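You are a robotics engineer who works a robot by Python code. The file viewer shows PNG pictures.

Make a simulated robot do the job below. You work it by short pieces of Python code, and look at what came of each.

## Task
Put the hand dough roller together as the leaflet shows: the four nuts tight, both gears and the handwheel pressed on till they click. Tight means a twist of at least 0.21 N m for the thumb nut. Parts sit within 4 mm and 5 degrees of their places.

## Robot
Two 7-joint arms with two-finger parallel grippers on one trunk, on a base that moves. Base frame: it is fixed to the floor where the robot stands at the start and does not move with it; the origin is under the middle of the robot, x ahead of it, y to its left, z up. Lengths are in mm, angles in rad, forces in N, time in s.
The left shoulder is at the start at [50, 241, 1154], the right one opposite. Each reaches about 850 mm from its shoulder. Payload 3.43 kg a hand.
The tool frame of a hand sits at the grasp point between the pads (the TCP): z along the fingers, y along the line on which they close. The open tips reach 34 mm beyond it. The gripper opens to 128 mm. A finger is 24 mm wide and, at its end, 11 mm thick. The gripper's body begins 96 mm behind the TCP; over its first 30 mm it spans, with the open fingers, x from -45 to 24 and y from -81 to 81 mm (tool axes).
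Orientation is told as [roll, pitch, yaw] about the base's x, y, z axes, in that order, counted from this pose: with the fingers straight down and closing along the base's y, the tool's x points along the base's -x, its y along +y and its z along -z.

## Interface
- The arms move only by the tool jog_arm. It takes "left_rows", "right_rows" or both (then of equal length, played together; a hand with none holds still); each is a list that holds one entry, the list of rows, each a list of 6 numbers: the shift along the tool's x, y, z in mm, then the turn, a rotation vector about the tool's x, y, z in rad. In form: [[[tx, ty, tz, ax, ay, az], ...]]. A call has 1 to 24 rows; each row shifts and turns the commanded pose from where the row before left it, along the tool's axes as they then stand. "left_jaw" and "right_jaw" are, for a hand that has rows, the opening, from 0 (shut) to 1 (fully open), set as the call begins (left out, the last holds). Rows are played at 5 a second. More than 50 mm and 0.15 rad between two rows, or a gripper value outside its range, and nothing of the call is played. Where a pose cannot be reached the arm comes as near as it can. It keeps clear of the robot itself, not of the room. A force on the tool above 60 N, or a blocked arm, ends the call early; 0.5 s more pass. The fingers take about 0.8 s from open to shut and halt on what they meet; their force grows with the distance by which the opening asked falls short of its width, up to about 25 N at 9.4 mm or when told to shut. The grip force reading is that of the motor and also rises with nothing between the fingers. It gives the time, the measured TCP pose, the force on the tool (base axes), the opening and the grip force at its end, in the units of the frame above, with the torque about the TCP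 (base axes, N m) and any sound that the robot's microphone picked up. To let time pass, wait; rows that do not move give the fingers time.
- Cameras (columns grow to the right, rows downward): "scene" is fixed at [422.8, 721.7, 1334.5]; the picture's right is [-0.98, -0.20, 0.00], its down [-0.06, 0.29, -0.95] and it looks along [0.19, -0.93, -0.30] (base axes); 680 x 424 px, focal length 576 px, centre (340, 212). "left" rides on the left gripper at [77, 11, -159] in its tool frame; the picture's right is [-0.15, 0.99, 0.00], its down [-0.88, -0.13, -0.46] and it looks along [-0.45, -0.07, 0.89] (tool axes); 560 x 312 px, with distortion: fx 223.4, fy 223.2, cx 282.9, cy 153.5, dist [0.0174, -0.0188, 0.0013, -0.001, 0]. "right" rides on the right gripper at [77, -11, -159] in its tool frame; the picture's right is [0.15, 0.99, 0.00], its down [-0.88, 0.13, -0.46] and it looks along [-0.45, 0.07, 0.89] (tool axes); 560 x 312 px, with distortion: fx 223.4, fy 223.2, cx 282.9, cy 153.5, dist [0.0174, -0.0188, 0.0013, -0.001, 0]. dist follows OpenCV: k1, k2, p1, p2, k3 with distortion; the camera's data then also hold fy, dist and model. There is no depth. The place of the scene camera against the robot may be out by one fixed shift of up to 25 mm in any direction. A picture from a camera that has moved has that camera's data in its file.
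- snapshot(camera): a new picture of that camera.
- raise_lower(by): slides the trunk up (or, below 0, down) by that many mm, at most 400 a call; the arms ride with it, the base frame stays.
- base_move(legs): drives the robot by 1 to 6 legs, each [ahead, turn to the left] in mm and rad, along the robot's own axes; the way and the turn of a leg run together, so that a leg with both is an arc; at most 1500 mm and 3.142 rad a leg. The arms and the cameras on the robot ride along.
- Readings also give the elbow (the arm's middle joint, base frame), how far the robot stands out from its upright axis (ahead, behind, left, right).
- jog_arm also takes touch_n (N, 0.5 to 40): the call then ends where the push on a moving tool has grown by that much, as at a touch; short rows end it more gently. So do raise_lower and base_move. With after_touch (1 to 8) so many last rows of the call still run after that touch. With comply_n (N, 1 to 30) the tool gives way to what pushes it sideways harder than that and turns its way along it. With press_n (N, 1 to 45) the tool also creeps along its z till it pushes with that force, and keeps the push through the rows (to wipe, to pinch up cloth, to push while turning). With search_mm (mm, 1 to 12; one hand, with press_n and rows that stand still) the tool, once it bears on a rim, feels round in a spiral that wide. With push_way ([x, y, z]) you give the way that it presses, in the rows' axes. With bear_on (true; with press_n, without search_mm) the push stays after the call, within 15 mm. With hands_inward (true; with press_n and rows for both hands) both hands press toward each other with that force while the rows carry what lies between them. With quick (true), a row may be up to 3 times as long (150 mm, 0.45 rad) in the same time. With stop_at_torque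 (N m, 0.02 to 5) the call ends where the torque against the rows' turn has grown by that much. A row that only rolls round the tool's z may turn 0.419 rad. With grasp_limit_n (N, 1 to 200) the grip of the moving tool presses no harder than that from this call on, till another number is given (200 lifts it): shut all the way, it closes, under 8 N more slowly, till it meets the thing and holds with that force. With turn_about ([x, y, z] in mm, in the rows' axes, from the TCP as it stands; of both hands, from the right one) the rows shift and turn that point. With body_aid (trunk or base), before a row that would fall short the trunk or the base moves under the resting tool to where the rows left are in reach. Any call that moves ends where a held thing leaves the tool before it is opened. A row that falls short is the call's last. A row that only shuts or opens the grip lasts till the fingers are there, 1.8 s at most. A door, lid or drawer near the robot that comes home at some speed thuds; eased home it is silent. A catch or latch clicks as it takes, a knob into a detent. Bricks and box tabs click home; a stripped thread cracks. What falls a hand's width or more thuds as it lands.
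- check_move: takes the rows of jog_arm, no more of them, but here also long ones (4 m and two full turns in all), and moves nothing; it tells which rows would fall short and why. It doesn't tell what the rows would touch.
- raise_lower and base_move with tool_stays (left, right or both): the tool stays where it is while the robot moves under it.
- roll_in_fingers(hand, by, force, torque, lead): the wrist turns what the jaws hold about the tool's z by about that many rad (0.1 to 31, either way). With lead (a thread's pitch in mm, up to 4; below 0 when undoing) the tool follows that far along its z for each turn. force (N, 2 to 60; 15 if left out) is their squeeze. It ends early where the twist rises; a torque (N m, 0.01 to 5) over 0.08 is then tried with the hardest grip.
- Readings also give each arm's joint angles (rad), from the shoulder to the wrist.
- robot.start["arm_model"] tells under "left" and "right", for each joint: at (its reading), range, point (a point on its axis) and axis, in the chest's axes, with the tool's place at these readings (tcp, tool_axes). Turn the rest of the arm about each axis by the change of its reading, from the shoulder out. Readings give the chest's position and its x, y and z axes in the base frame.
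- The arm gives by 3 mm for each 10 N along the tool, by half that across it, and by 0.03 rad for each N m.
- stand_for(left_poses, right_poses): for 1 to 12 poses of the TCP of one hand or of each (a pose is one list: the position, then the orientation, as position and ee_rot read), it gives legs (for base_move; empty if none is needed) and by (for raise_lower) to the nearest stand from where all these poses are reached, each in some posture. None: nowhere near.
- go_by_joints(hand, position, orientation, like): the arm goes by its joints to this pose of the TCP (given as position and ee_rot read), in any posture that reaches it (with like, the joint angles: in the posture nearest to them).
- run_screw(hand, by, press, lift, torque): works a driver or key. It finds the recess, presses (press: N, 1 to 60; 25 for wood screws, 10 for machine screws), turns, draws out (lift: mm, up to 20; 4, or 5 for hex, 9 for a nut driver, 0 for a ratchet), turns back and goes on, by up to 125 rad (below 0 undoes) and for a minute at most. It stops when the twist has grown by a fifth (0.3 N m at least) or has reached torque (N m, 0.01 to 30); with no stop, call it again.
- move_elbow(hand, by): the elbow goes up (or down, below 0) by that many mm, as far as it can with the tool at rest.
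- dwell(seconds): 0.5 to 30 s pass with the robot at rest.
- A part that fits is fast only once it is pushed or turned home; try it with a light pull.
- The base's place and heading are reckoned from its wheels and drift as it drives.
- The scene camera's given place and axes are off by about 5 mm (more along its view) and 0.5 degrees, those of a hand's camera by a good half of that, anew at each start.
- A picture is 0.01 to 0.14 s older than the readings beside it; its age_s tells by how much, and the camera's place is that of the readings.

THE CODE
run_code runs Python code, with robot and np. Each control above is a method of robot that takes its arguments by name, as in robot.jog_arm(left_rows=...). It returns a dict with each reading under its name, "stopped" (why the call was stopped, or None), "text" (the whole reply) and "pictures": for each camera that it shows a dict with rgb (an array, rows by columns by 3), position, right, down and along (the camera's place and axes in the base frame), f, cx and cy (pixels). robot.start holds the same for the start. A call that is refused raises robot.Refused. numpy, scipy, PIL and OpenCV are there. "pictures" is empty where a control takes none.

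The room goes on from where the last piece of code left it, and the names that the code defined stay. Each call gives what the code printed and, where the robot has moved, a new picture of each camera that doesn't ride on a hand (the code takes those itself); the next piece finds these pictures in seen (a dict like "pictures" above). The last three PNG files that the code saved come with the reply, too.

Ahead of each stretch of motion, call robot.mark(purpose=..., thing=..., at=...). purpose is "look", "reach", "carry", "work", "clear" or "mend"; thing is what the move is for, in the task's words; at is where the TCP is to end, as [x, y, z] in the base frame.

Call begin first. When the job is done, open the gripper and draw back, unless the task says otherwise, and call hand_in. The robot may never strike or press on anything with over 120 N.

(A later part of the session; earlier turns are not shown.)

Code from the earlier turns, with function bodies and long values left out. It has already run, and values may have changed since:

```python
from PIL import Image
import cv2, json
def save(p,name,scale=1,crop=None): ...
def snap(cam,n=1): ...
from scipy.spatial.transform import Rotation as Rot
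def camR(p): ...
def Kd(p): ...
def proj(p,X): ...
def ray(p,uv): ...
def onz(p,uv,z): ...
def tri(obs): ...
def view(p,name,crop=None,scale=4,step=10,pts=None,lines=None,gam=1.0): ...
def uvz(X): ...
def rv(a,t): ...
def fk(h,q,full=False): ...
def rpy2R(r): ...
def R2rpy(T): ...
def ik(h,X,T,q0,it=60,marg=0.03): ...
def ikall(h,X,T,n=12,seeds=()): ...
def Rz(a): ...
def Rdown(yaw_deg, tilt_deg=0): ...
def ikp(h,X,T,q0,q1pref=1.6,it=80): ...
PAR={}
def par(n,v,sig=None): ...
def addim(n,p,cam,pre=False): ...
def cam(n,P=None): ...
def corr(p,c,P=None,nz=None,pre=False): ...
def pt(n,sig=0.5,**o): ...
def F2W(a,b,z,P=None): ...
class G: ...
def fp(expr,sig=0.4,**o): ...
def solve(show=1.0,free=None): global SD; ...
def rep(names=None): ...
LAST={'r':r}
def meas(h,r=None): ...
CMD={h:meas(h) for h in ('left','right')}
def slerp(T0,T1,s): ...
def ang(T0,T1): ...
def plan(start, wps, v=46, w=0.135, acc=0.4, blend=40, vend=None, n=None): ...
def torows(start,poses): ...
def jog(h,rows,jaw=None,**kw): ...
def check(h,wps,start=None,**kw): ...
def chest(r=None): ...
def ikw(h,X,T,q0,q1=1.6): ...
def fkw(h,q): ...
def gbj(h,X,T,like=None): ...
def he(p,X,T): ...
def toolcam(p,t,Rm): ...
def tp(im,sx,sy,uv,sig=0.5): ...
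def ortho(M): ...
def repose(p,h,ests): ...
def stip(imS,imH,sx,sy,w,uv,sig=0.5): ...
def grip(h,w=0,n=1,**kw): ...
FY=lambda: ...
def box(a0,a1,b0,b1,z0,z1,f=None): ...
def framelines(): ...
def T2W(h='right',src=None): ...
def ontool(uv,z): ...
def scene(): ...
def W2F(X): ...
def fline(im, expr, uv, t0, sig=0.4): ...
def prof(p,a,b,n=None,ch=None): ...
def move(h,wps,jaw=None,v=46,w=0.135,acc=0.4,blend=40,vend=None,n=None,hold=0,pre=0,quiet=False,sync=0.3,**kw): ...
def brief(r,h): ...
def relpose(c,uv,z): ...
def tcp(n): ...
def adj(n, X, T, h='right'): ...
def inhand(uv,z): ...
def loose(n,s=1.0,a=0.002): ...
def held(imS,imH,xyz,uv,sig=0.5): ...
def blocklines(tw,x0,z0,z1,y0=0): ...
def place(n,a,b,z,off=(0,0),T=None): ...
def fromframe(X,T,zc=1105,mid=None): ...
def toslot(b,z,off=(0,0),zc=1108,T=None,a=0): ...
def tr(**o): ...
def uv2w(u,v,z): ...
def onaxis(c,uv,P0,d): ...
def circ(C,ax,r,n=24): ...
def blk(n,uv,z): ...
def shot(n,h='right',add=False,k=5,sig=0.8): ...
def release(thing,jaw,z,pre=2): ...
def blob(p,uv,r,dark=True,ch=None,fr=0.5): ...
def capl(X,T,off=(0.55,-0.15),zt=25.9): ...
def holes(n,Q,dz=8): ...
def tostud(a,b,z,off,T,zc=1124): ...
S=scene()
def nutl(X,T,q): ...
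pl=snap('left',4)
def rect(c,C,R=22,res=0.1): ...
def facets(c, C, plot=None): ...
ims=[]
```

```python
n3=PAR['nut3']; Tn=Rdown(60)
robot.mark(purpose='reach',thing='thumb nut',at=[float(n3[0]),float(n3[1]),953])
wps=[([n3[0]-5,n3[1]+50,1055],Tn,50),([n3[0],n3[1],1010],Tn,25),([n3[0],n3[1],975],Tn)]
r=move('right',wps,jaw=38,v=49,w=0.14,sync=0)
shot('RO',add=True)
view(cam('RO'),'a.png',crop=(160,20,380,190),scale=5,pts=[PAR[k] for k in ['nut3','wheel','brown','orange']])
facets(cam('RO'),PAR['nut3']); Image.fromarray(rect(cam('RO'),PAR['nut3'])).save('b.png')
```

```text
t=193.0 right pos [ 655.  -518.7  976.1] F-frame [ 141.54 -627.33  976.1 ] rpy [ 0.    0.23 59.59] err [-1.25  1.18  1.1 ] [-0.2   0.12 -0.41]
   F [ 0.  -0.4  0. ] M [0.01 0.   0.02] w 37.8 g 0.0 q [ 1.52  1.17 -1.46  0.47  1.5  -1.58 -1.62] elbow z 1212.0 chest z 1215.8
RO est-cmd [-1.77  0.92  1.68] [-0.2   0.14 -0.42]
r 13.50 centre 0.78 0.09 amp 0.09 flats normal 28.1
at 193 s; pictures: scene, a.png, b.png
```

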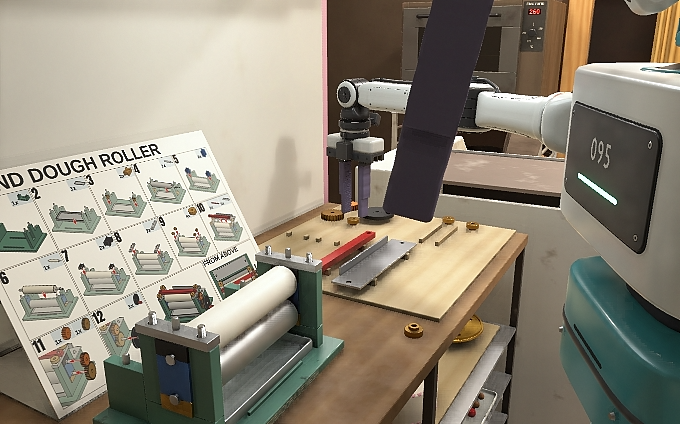

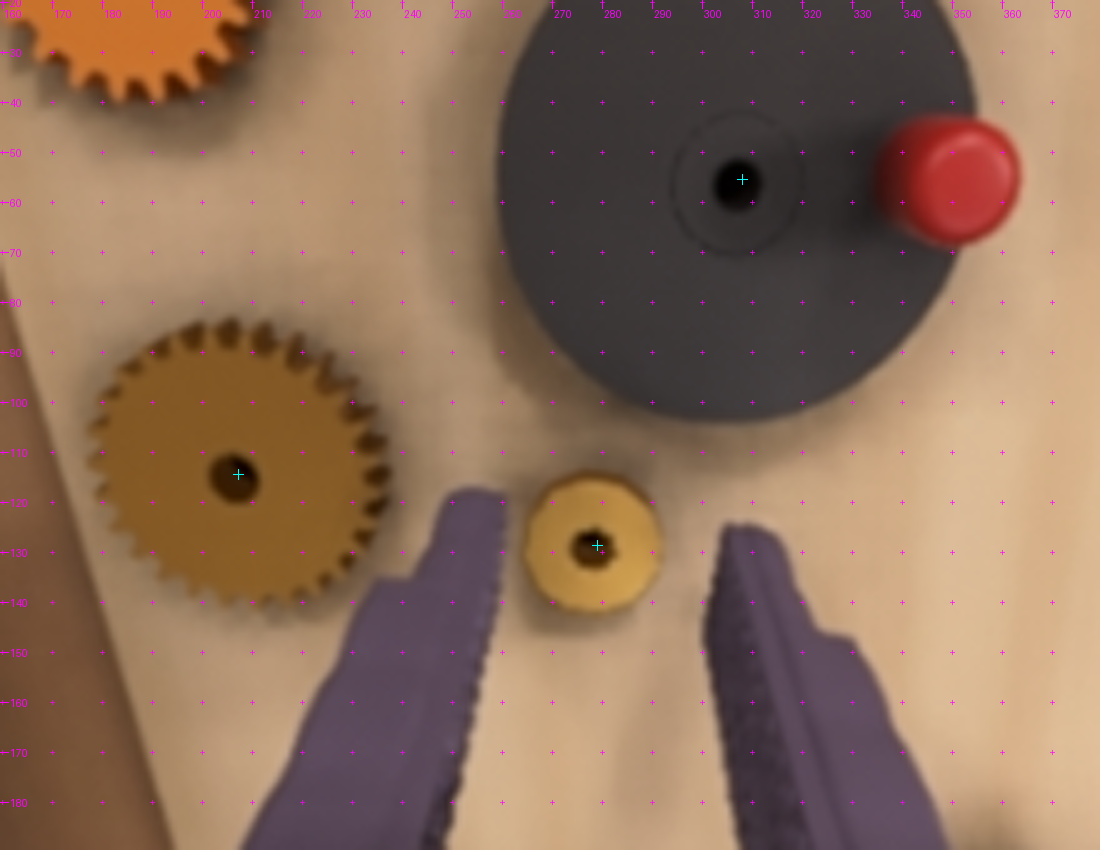

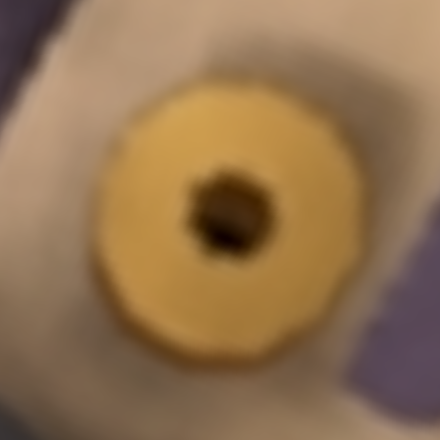

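```python
c=cam('RO')
pt('nut3',0.4,RO=blob(c,(278.2,129.2),8)[0]); pt('wheel',0.5,RO=(307.0,56.4)); pt('brown',0.5,RO=blob(c,(206.4,115.2),8)[0])
solve(1.5); n3=PAR['nut3']; print(n3,PAR['n_RO'])
Xt,Tt=adj('RO',[n3[0],n3[1],952.6],Rdown(59)); print(Xt-CMD['right'][0])
Xm=Xt.copy(); Xm[2]+=13
r=move('right',[(Xm,Tt,4),(Xt,Tt)],v=5,sync=0,touch_n=6)
r=grip('right',0,grasp_limit_n=12)
shot('RP'); print(blob(cam('RP'),(281,140),8))
X0,T0=CMD['right']
robot.mark(purpose='carry',thing='thumb nut',at=[float(X0[0]),float(X0[1]),float(X0[2]+18)])
r=move('right',[(X0+[0,0,18],T0)],v=10,sync=0)
shot('RQ'); print(blob(cam('RQ'),(281,140),8))
view(cam('RP'),'a.png',crop=(245,100,320,175),scale=12); view(cam('RQ'),'b.png',crop=(245,100,320,175),scale=12)
```

```text
rms 0.280340338058341
[ 656.51 -519.87  930.27] [-0.81 -0.21 -0.08 -0.    0.   -0.  ]
[  2.75  -0.65 -23.92]
t=194.8 right pos [ 657.2 -519.2  953.9] F-frame [ 143.69 -627.31  953.9 ] rpy [ 0.    0.23 59.07] err [-0.12  0.46  1.22] [-0.38  0.25 -0.31]
   F [ 0.1 -1.   0.3] M [-0.03  0.01  0.01] w 37.8 g 0.1 q [ 1.45  1.13 -1.44  0.41  1.52 -1.53 -1.64] elbow z 1200.0 chest z 1215.8
t=196.2 right pos [ 657.4 -519.1  953.7] F-frame [ 143.86 -627.16  953.7 ] rpy [ 0.    0.23 59.07] err [0.08 0.56 1.02] [-0.38  0.25 -0.31]
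   F [-0.3 -0.6  0.1] M [ 0.01 -0.02  0.  ] w 26.5 g 11.7 q [ 1.45  1.13 -1.44  0.41  1.52 -1.53 -1.64] elbow z 1201.3 chest z 1215.8
RP est-cmd [-0.62  0.42  0.6 ] [-0.38  0.28 -0.29]
(array([281.2 , 137.83]), np.float64(9.198410005062225))
t=197.3 right pos [ 656.6 -519.4  971.5] F-frame [ 143.16 -627.65  971.5 ] rpy [ 0.    0.23 59.07] err [-0.22 -0.08  0.34] [-0.38  0.25 -0.31]
   F [-0.3  0.8 -0.5] M [ 0.01 -0.02  0.  ] w 26.5 g 11.9 q [ 1.5   1.14 -1.44  0.42  1.49 -1.57 -1.63] elbow z 1208.1 chest z 1215.8
RQ est-cmd [-0.39 -0.34  0.06] [-0.44  0.27 -0.33]
(array([281.27, 138.54]), np.float64(8.6488625410045))
at 197 s; pictures: scene, a.png, b.png
```

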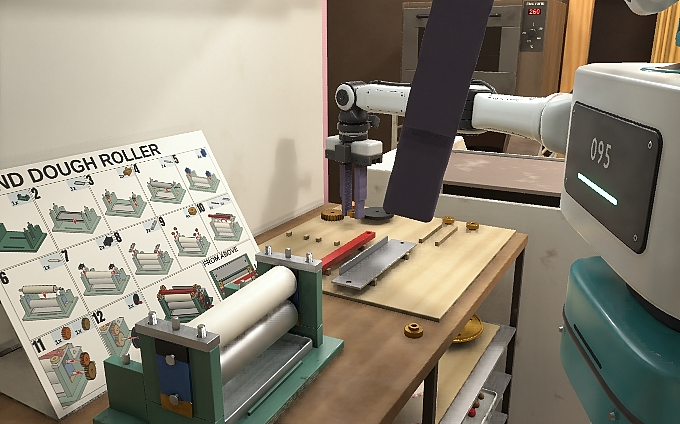

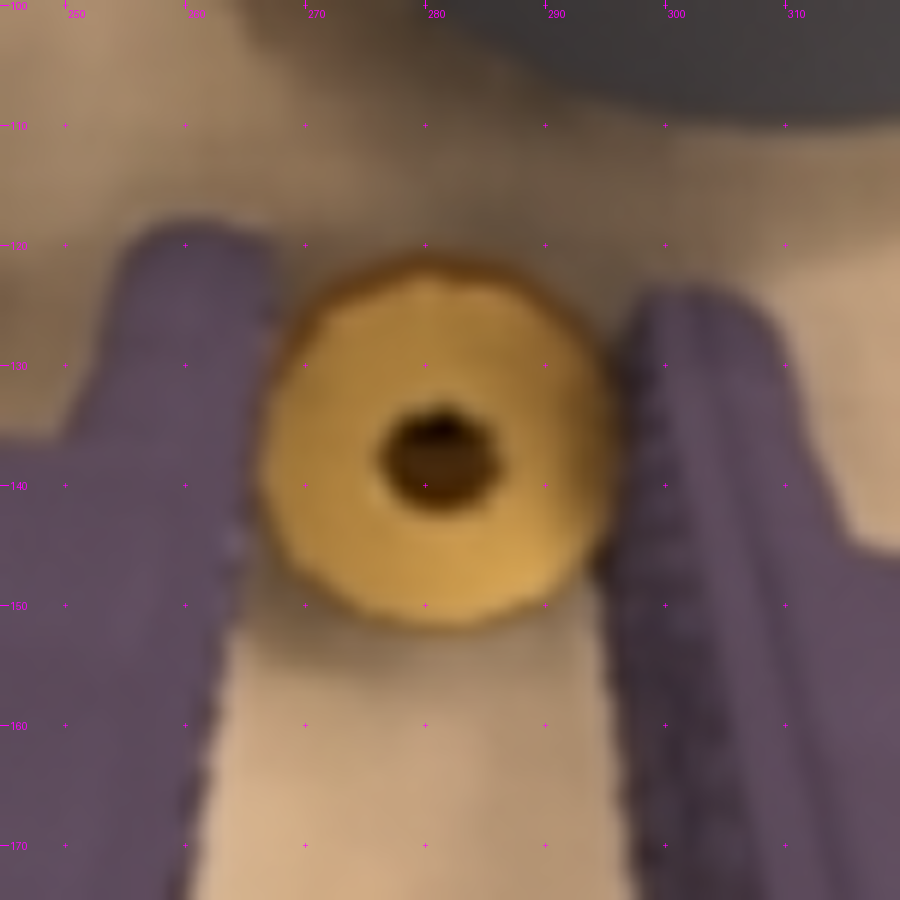

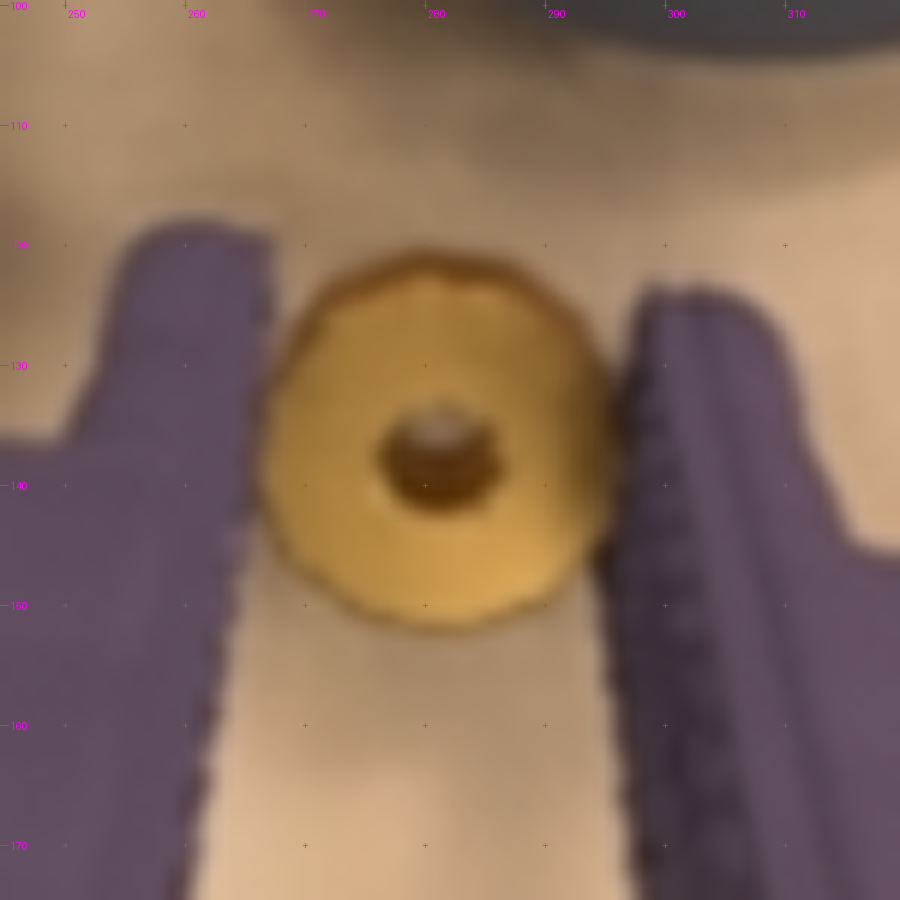

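```python
zt_=tcp('RP')[0][2]-PAR['nut3'][2]; Q=inhand([(281.2,137.8)],zt_); off=Q[0][:2]; g=G(PAR)
Ts=Rdown(60); X0,T0=CMD['right']
Xt=F2W(-g['sa'],-g['W'],1099)-Ts@np.r_[off,0]
robot.mark(purpose='carry',thing='thumb nut',at=[float(Xt[0]),float(Xt[1]),1091])
wps=[(X0+[-5,25,45],T0,30),(F2W(-25,-230,1100),Ts,50),([Xt[0],Xt[1],1112],Ts,10),(Xt,Ts)]
r=move('right',wps,v=42,acc=0.3,sync=0)
shot('RR',add=True); S=scene(); holes('RR',Q,13.5); X,T=tcp('RR')
view(cam('RR'),'a.png',crop=(190,60,370,200),scale=6,lines=framelines())
view(S,'b.png',crop=(275,210,345,280),scale=13,lines=framelines()+nutl(X,T,Q[0]))
view(cam('RR'),'c.png',crop=(245,100,320,175),scale=12)
```

```text
in hand [[0.4, 0.1, 22.9]] mean [ 0.39  0.15 22.88]
t=201.3 right pos [ 623.7   27.3 1097.6] F-frame [ -27.93 -107.37 1097.6 ] rpy [-0.23  0.11 59.47] err [ 4.49  1.24 -1.4 ] [-0.21 -0.14 -0.53]
   F [ 0.4 -0.8 -0.9] M [0.03 0.03 0.01] w 26.5 g 12.3 q [ 1.76  0.72 -1.42  1.78  1.77 -1.81  0.18] elbow z 1257.7 chest z 1207.8
RR est-cmd [ 4.57  1.21 -1.42] [-0.23 -0.15 -0.49]
holes [[-28.2, -107.9, 1061.3]]
at 201 s; pictures: scene, a.png, b.png, c.png
```

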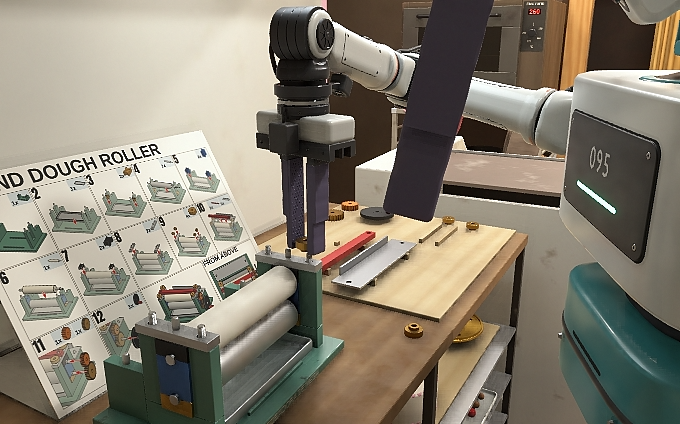

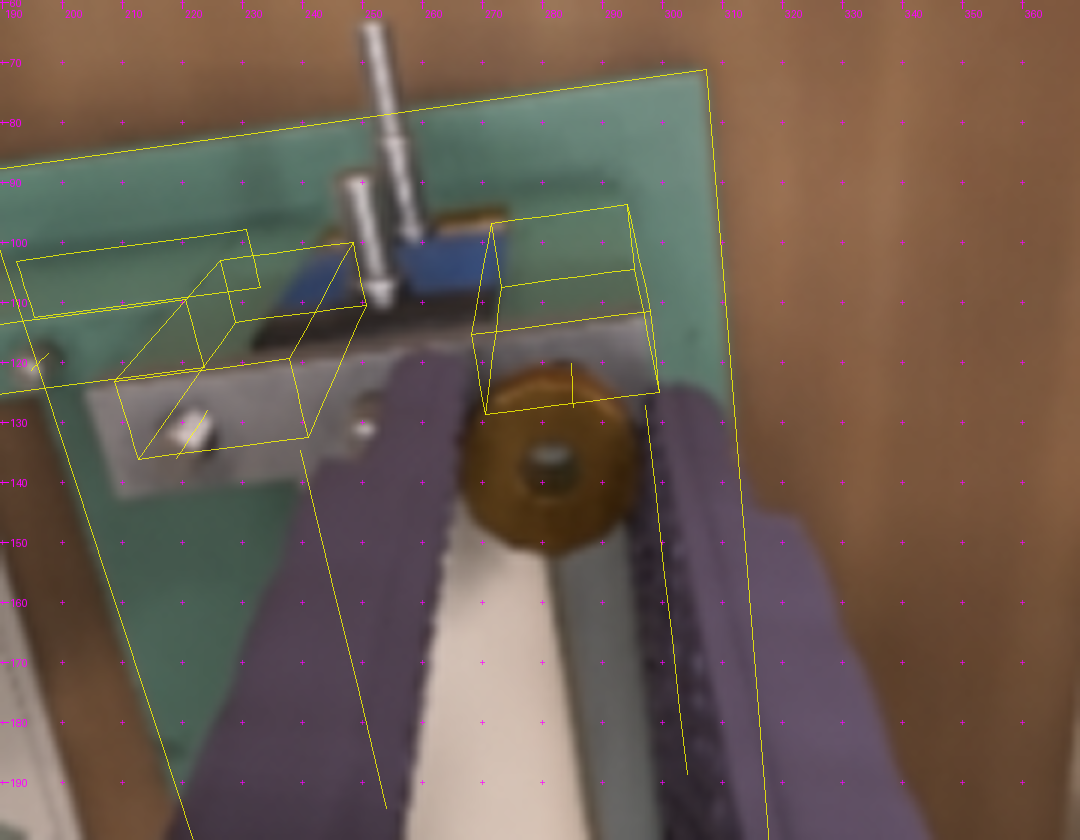

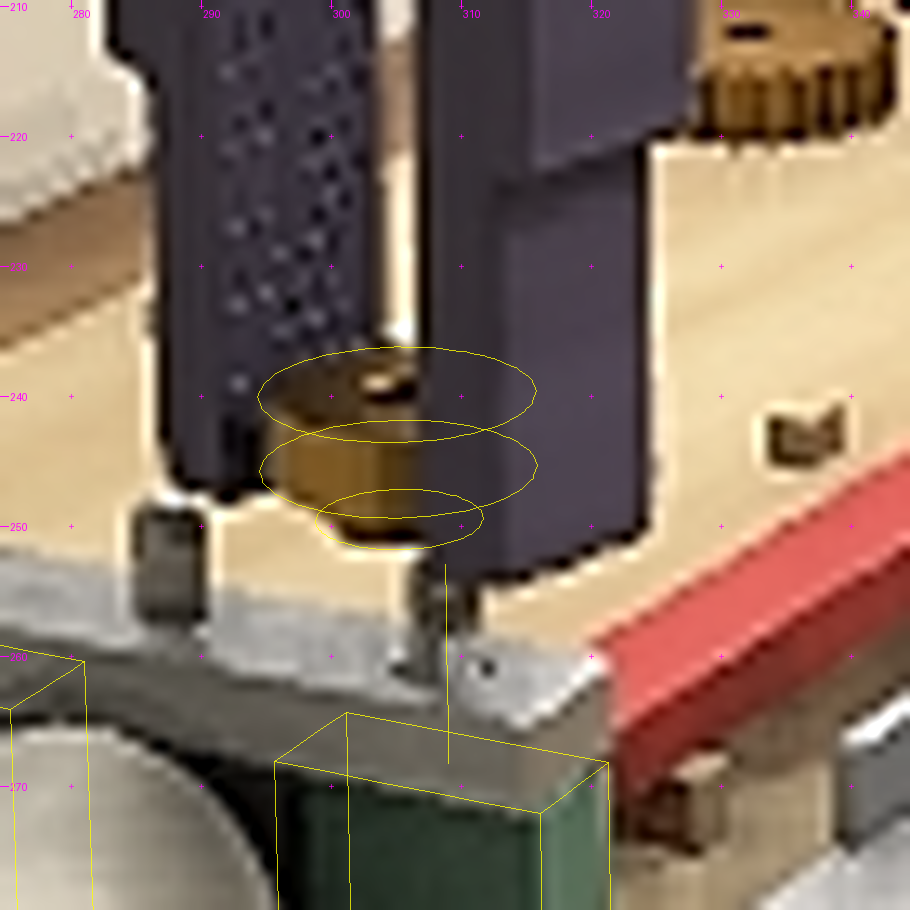

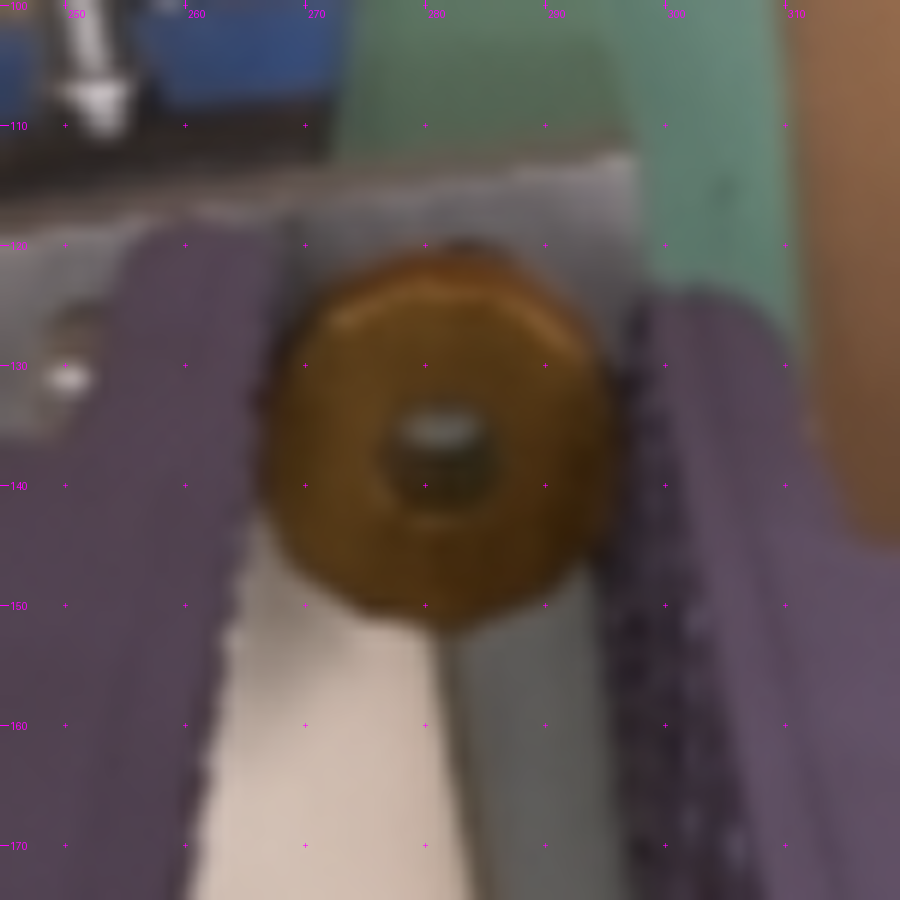

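```python
fp('(a0,-Bh,zb)',0.5,RR=(307.6,71.0)); fp('(sa,-W,zst)',0.8,RR=(219.8,134.5))
solve(1.5); g=G(PAR); holes('RR',Q,13.5)
Ts=Rdown(FY()+45)
Xt,Tt=place('RR',-g['sa'],-g['W'],1096.0,off,Ts); print(Xt-CMD['right'][0])
r=move('right',[(Xt,Tt)],v=4,w=0.14,sync=0)
shot('RS',add=True); S=scene(); holes('RS',Q,13.5); X,T=tcp('RS')
view(cam('RS'),'a.png',crop=(190,40,370,200),scale=6,lines=framelines())
view(S,'b.png',crop=(275,210,345,280),scale=13,lines=framelines()+nutl(X,T,Q[0]))
view(cam('RS'),'c.png',crop=(245,100,320,175),scale=12)
```

```text
rms 0.28179472665483646
holes [[-27.8, -107.6, 1061.6]]
[-4.72 -1.62 -2.01]
t=202.9 right pos [ 617.5   25.3 1095.3] F-frame [ -33.4  -110.85 1095.3 ] rpy [-0.06 -0.29 30.42] err [-1.34 -0.29 -0.35] [-0.16 -0.29 -0.25]
   F [-0.2 -0.3  0.4] M [ 0.    0.   -0.02] w 26.5 g 12.6 q [ 1.79  0.73 -1.45  1.81  1.79 -1.78  0.7 ] elbow z 1261.9 chest z 1207.7
RS est-cmd [-1.94 -0.38 -0.6 ] [-0.19 -0.24 -0.26]
holes [[-33.9, -111.0, 1058.8]]
at 203 s; pictures: scene, a.png, b.png, c.png
```

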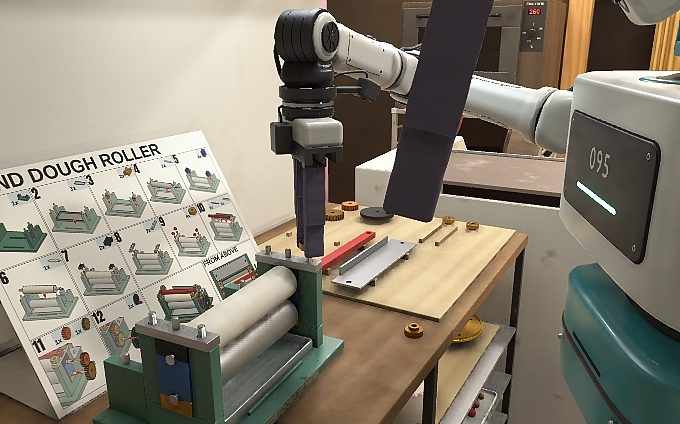

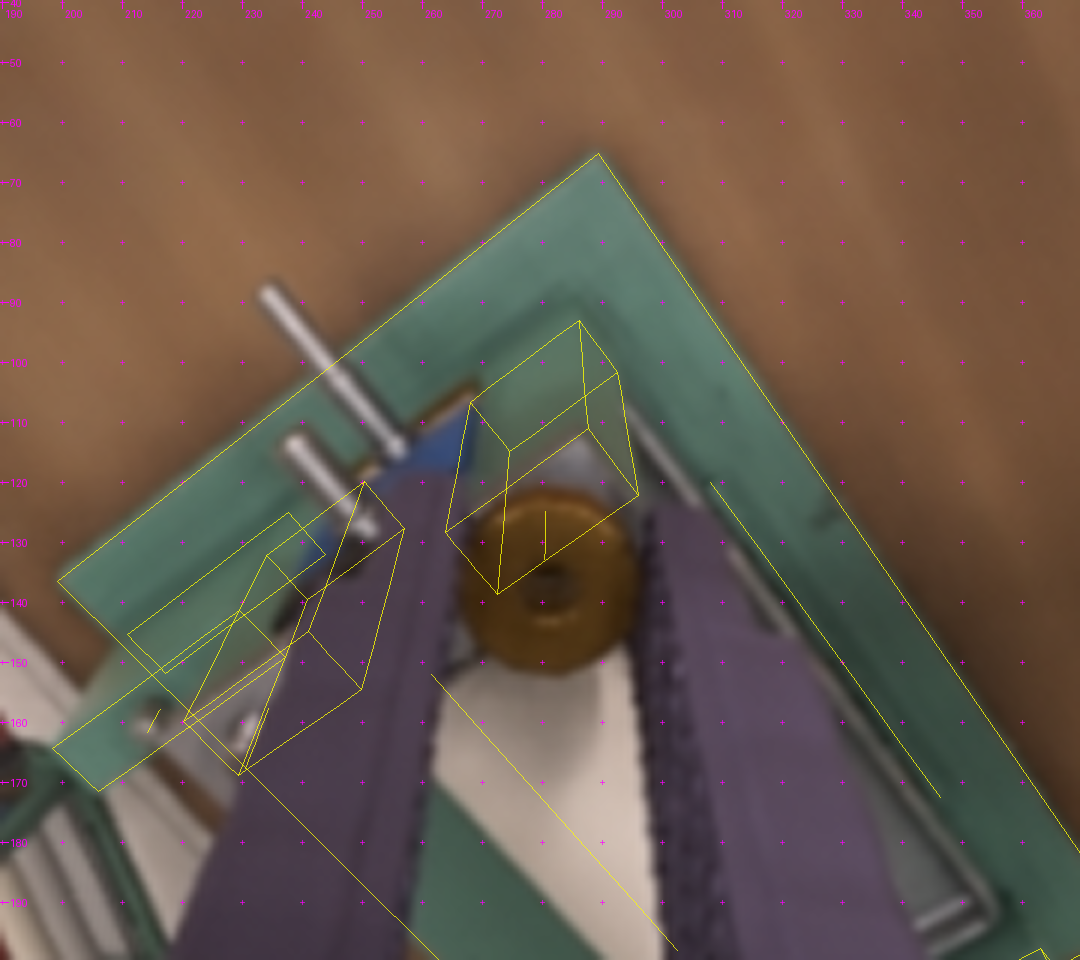

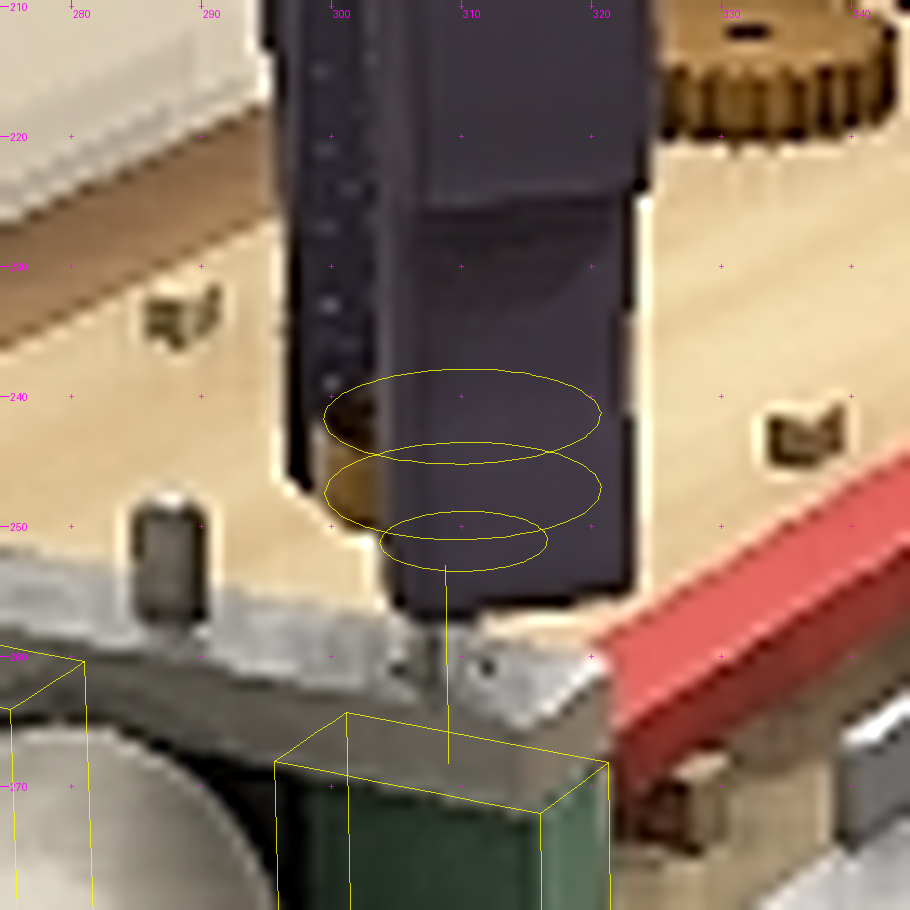

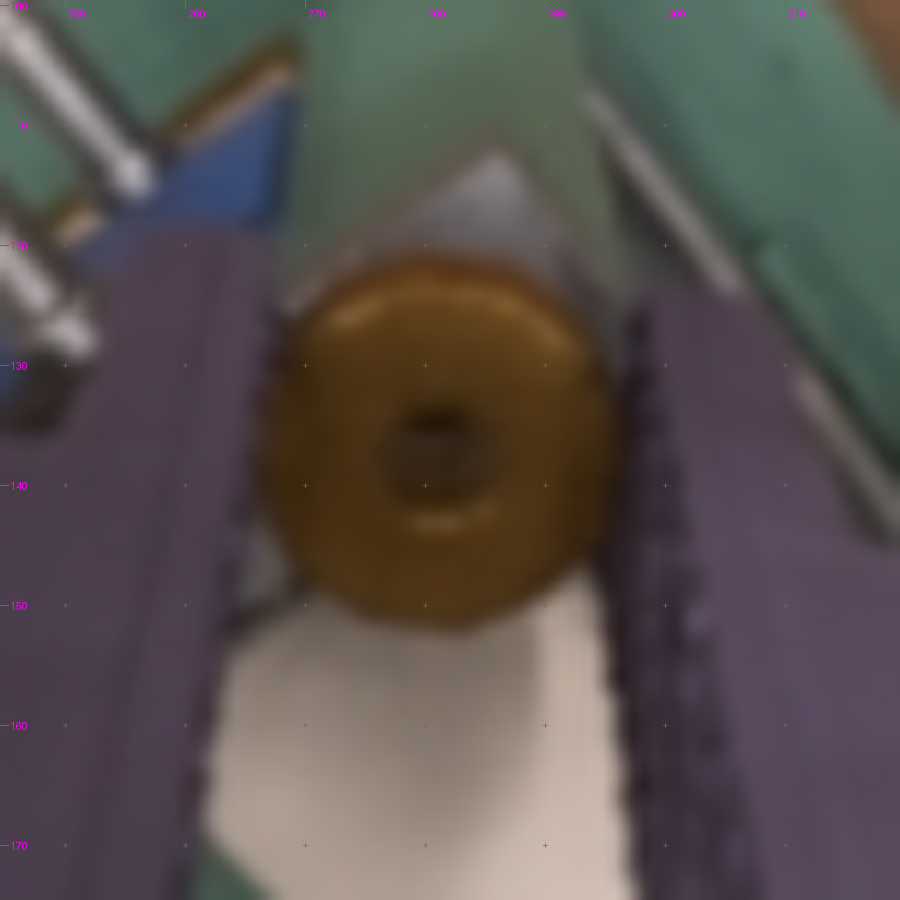

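```python
fp('(a0,-Bh,zb)',0.5,RS=(289.3,65.0)); fp('(a1,-Bh,zb)',0.6,RS=(199.0,136.3))
solve(1.5); g=G(PAR); holes('RS',Q,13.5)
Xt,Tt=place('RS',-g['sa'],-g['W'],1094.6,off,Ts); print(Xt-CMD['right'][0])
Xt[:2]=CMD['right'][0][:2]+0.85*(Xt-CMD['right'][0])[:2]
Xe=Xt.copy(); Xe[2]-=13
r=move('right',[(Xt,Tt,0.3),(Xe,Tt)],v=1.3,sync=0,touch_n=3.5)
print(r['text'][:600])
shot('RT',add=True); S=scene(); holes('RT',Q,13.5); X,T=tcp('RT')
view(S,'b.png',crop=(275,210,345,280),scale=13,lines=framelines()+nutl(X,T,Q[0]))
view(cam('RT'),'c.png',crop=(245,100,320,175),scale=12)
```

```text
rms 0.28099339481198604
holes [[-33.8, -110.8, 1058.8]]
[ 1.9   0.35 -0.56]
t=205.6 right pos [ 618.5   25.9 1086.8] F-frame [ -32.58 -110.   1086.8 ] rpy [ 0.11  0.52 30.19] err [-0.41  0.32  0.  ] [-0.33  0.29 -0.28]
   F [-1.9 -0.7  0.2] M [-0.05  0.05  0.  ] w 25.4 g 10.2 q [ 1.77  0.73 -1.46  1.8   1.78 -1.78  0.69] elbow z 1258.8 chest z 1207.6
   >> stopped in row 11 (right hand): the force on the tool changed by as much as was asked; the commanded pose now lies on the row's line, as far along as the tool got
clock: 205.6
left_position: [453.8, 369.2, 1279.7]
left_ee_rot: [-0.001, -0.212, 0.004]
left_contact_force: [0.7, 0.3, 0.3]
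left_moment: [0.03, 0.0, 0.01]
left_width: 128.1
left_grip_force: 0.1
left_joint angles: [2.421, 0.801, -1.442, 1.95, -0.897, 1.888, -1.953]
left_elbow: [311.2, 623.9, 1378.3]
right_position: [618.5, 25.9, 1086.8]
right_ee_rot: [0.002, 0.009, 0.527]
right_contact_force: [-1.9, -0.7, 0.2]
right_moment: [-0.05, 0.05, 0.0]
right_width: 25.4
right_grip_force: 10.2
right_joint angles: [1.772, 0.733, -1.461, 1.803, 1.784, -1.777, 0.691]
right_elbow: [502.7, -241.9, 1258.8]
righ
RT est-cmd [-0.46 -0.18  0.29] [-0.3   0.28 -0.2 ]
holes [[-33.1, -110.8, 1050.7]]
at 206 s; pictures: scene, b.png, c.png
```

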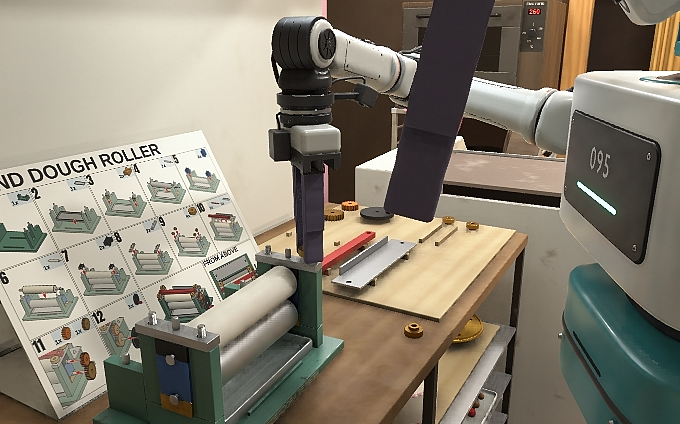

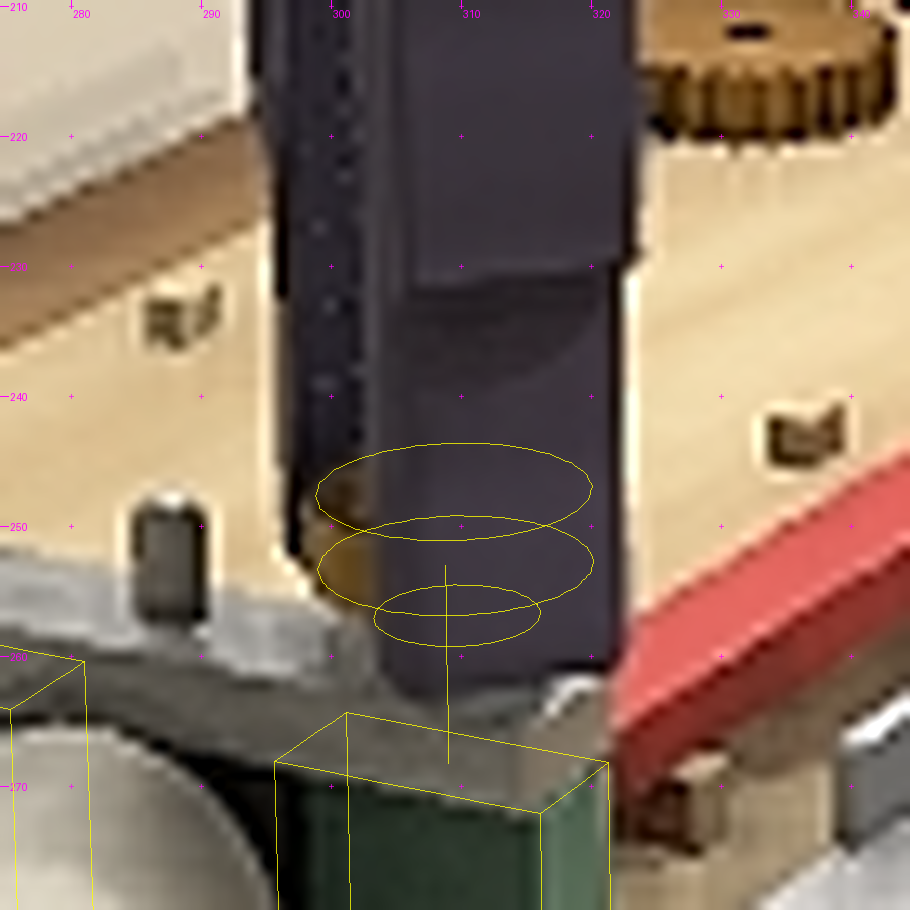

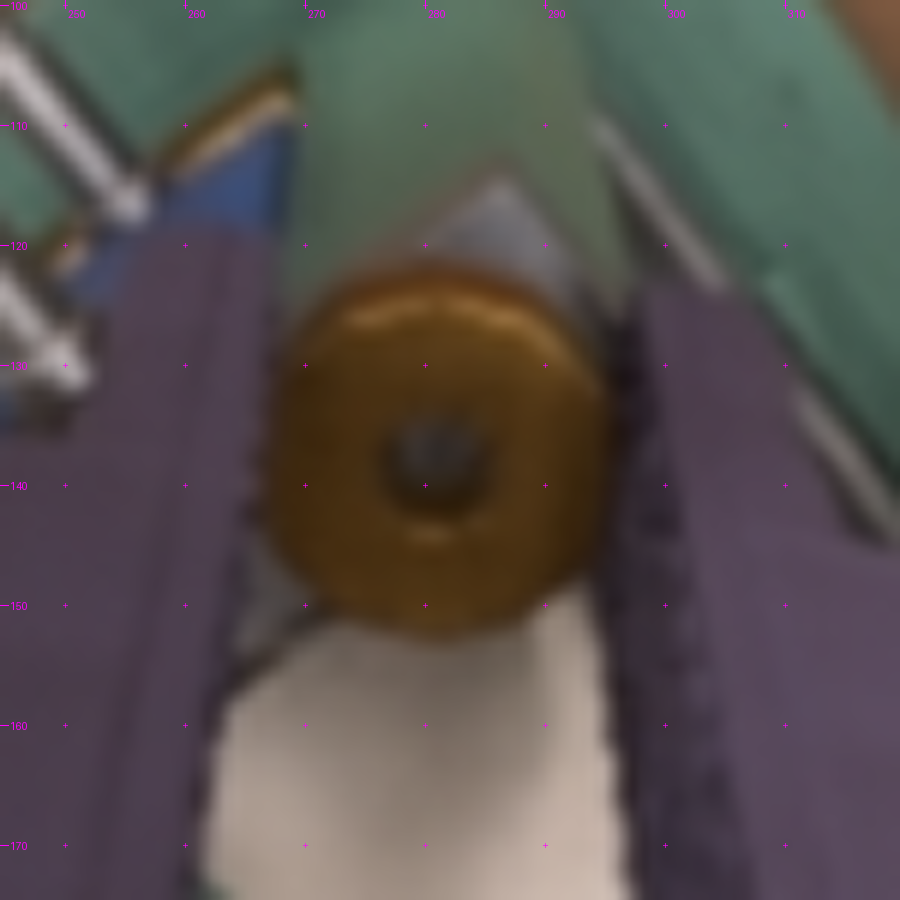

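```python
X,T=meas('right')
robot.mark(purpose='work',thing='thumb nut',at=[float(X[0]),float(X[1]),float(X[2]-8)])
r=robot.roll_in_fingers(hand='right',by=1.57,force=15,lead=2.0); LAST['r']=r
brief(r,'right'); print([l for l in r['text'].split('\n') if not l.startswith(('left_','right_','chest'))])
CMD['right']=meas('right')
shot('RU'); S=scene(); X,T=tcp('RU')
view(S,'b.png',crop=(275,210,345,280),scale=13,lines=nutl(X,T,Q[0]))
view(cam('RU'),'c.png',crop=(235,90,330,185),scale=10)
```

```text
t=212.2 right pos [ 619.9   27.4 1086.9] F-frame [ -31.61 -108.19 1086.9 ] rpy [ -0.52   0.06 -59.99] err [ 1.36  1.97 -0.14] [ -0.84   0.17 -90.46]
   F [-0.1  0.   0. ] M [-0.02  0.02 -0.02] w 39.2 g 0.1 q [ 1.63  0.7  -1.27  1.79  1.7  -1.89  2.29] elbow z 1225.7 chest z 1206.2
   >> fingers rolled: 1.571 | strokes: 2
['clock: 212.2', 'trunk travel left (down, up): [-379.0, 22.0]', 'robot x, y, heading: [163.6, 154.8, 0.117]', 'stands out: [509.0, 280.0, 511.0, 495.0]', 'fingers rolled: 1.571', 'strokes: 2']
RU est-cmd [-0.22 -0.6  -0.61] [-0.01 -0.01 -0.01]
at 212 s; pictures: scene, b.png, c.png
```

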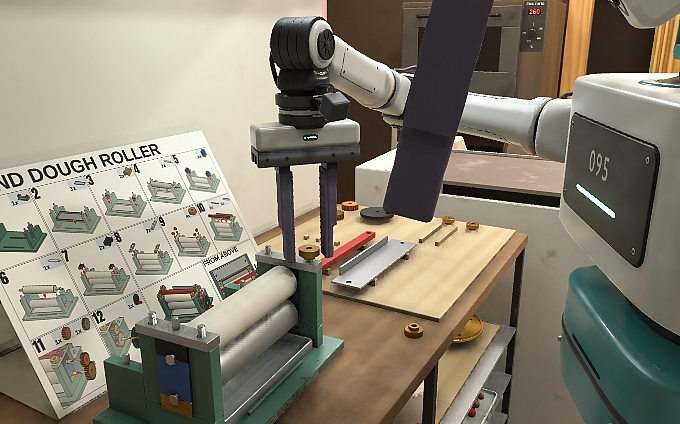

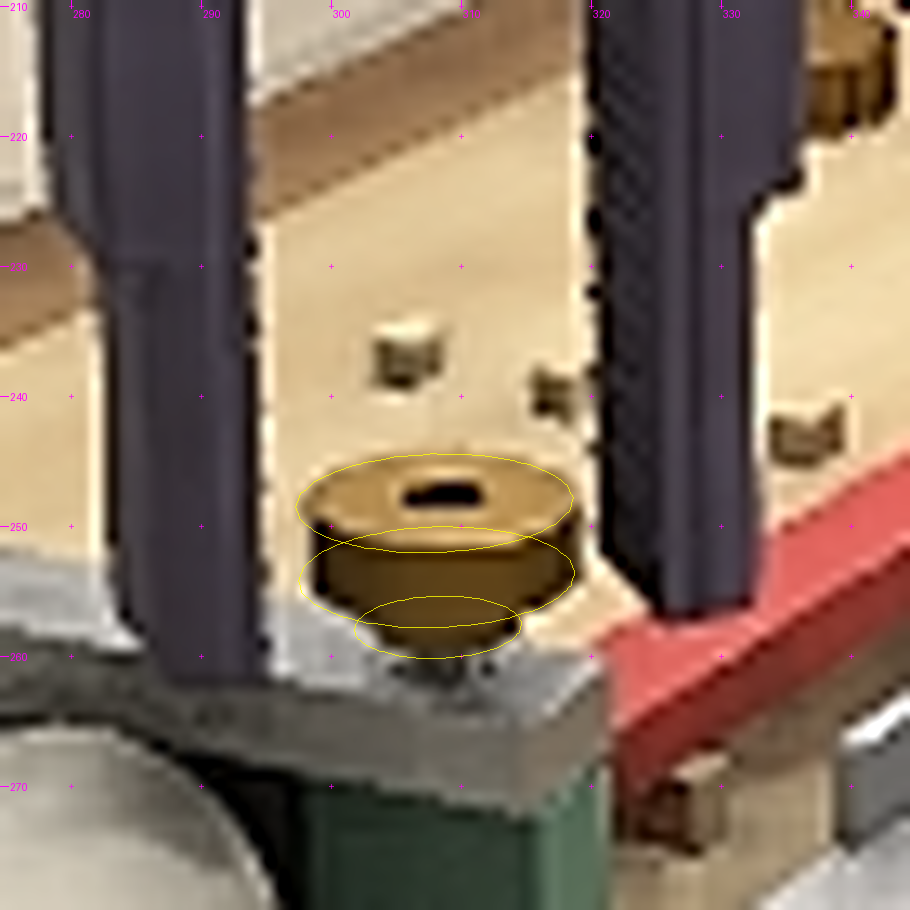

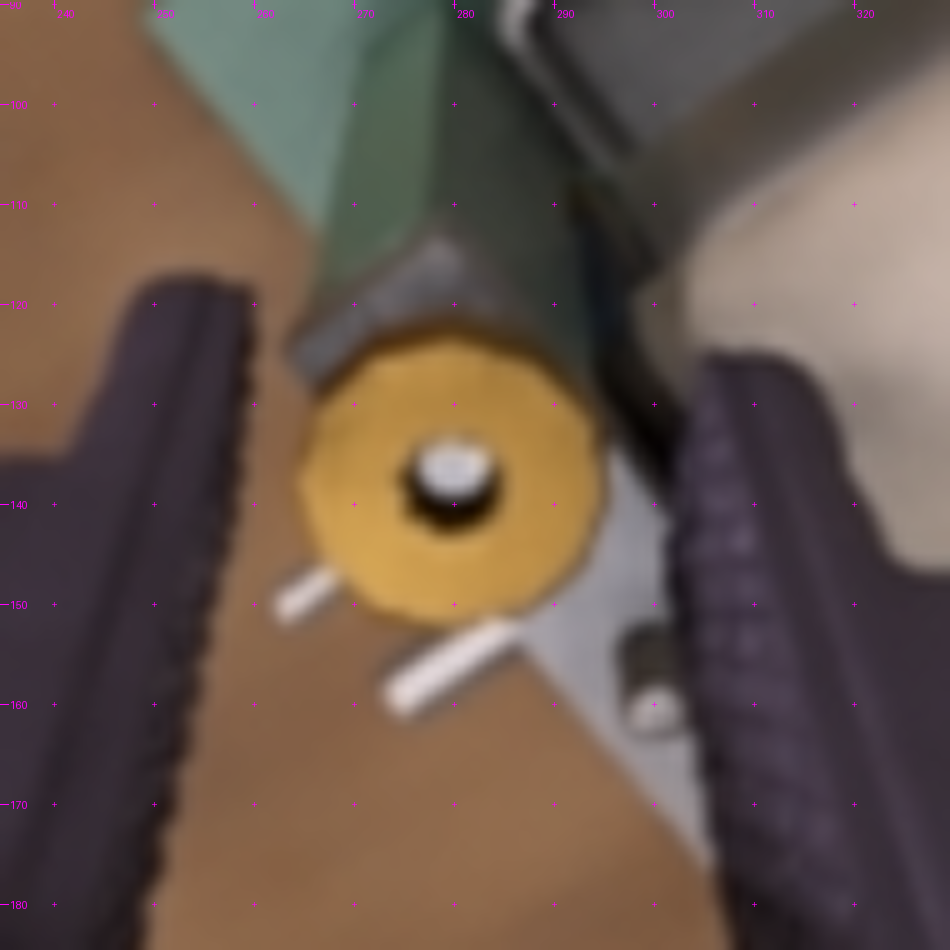

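```python
def nutz(a,b,S=None,z0=None,show=False):
    S=scene() if S is None else S
    zs=np.arange(1052,1072,0.05); uv=proj(S,np.array([F2W(a,b,z) for z in zs]))
    c,d=blob(S,proj(S,F2W(a,b,z0))[0],4.5 if b<0 else 6)
    i=np.argmin(np.abs(uv[:,1]-c[1])); return zs[i],c[0]-uv[i,0]
g=G(PAR); A_,B_=-g['sa'],-g['W']
print(nutz(A_,B_,S,1063.5))
def stroke_back(C,z,gain=0.7,jaw=36,y0=45):
    # open, roll back to the start of the clear sector, re-centring on the stud
    X,T=meas('right'); X0,T0=CMD['right']; Xs=X0+gain*(X-X0)
    CMD['right']=(Xs,T0); Tt=Rdown(FY()+y0); Xt=np.array([C[0],C[1],z])
    poses=[(Xs,T0)]*(1 if LAST['r']['right_width']<31 else 0)
    n=max(1,int(np.ceil(ang(T0,Tt)/0.40)))
    poses+=[(Xs+(Xt-Xs)*(i+1)/n,slerp(T0,Tt,(i+1)/n)) for i in range(n)]
    rows=torows(CMD['right'],poses)
    return poses,rows
C=F2W(A_,B_,0); poses,rows=stroke_back(C,1086.5); print(np.round(rows,3))
```

```text
(np.float64(1061.999999999991), np.float64(-0.45081807477407665))
[[-0.21 -0.4   0.07 -0.   -0.   -0.39]
 [-0.04 -0.45  0.07 -0.   -0.   -0.39]
 [ 0.14 -0.43  0.07 -0.   -0.   -0.39]
 [ 0.29 -0.34  0.06 -0.   -0.   -0.39]]
at 212 s; pictures: none, as the robot has not moved
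```

```python
def back(C,z,gain=0.6,jaw=36,y0=45):
    X,T=meas('right'); X0,T0=CMD['right']; Xs=X0+gain*(X-X0)
    Ty=Rdown(np.degrees(R2rpy(T)[2])); Ts_=slerp(T0,T,0.5) if ang(T0,T)<0.03 else T
    CMD['right']=(Xs,Ts_); Tt=Rdown(FY()+y0); Xt=np.array([C[0],C[1],z])
    poses=[(Xs,Ts_)]*(1 if LAST['r']['right_width']<31 else 0)
    n=max(1,int(np.ceil(ang(Ts_,Tt)/0.405)))
    poses+=[(Xs+(Xt-Xs)*(i+1)/n,slerp(Ts_,Tt,(i+1)/n)) for i in range(n)]
    r=jog('right',torows(CMD['right'],poses),jaw,grasp_limit_n=200); CMD['right']=poses[-1]; return r
def turn(dz,jaw=20,tq=0.12,by=np.pi/2,n=4,pre=1):
    rows=[[0.]*6]*pre+[[0,0,dz/n,0,0,by/n]]*n
    r=jog('right',rows,jaw,stop_at_torque=tq); X0,T0=CMD['right']
    CMD['right']=(X0+T0[:,2]*dz,T0@Rot.from_rotvec([0,0,by]).as_matrix())
    if r['stopped']: CMD['right']=meas('right')
    return r
def line(r,tag=''):
    X,T=meas('right'); print(tag,'t=%.1f'%r['clock'],W2F(X).round(1),'yaw %.1f'%(np.degrees(R2rpy(T)[2])-FY()),'F',np.round(r['right_contact_force'],1),'M',r['right_moment'],'w',r['right_width'],'g',r['right_grip_force'],'elb',r['right_elbow'][2],r['stopped'] or '',[l for l in r['text'].split('\n') if 'heard' in l] or '')
ztop=1062.0
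for i in range(4):
    r=back(C,ztop+24.0); line(r,'back')
    if r['stopped']: break
    r=turn(0.5); line(r,'turn')
    z,du=nutz(A_,B_,None,ztop); print('   nut top',round(z,2),round(du,2))
    if r['stopped'] or np.linalg.norm(r['right_contact_force'])>15: break
    ztop=z
S=scene(); view(S,'b.png',crop=(275,210,345,280),scale=13,lines=framelines())
```

```text
back t=213.5 [ -31.9 -111.4 1085.3] yaw 45.6 F [-0.9 -0.4 -0.3] M [0.02, 0.0, 0.0] w 36.6 g 0.0 elb 1240.3  
turn t=215.2 [ -32.5 -109.7 1084.8] yaw -44.8 F [0.5 3.1 0. ] M [0.02, 0.05, 0.06] w 25.3 g 14.6 elb 1266.4  
   nut top 1060.1 -0.37
back t=216.9 [ -30.2 -110.9 1082.9] yaw 45.1 F [0.8 0.1 0.8] M [-0.01, 0.0, 0.0] w 36.6 g 0.0 elb 1253.7  
turn t=218.5 [ -31.7 -108.3 1084.7] yaw -44.5 F [-0.8  5.3 -0.2] M [-0.01, 0.02, 0.04] w 25.6 g 14.6 elb 1265.7  
   nut top 1057.75 -0.23
back t=220.8 [ -32.4 -111.6 1081.7] yaw 45.1 F [-0.1  0.   0.3] M [0.03, 0.0, -0.02] w 36.4 g 0.1 elb 1249.2  
turn t=222.6 [ -34.1 -109.  1081.7] yaw -44.7 F [-1.9 11.2  1.7] M [0.15, 0.11, 0.06] w 25.4 g 14.7 elb 1263.3  
   nut top 1053.75 -1.06
back t=225.5 [ -31.3 -114.2 1077.4] yaw 44.6 F [-1.8 -1.1  0.9] M [-0.06, 0.08, -0.17] w 38.8 g 5.7 elb 1245.2  
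turn t=227.2 [ -37.6 -107.6 1077.4] yaw -21.6 F [-5.   3.6 -0.8] M [0.2, 0.02, 0.05] w 26.7 g 16.8 elb 1252.5 stopped in row 5 (right hand): the torque grew by the amount asked; the commanded pose is now the measured one 
   nut top 1052.0 2.38
at 227 s; pictures: scene, b.png
```

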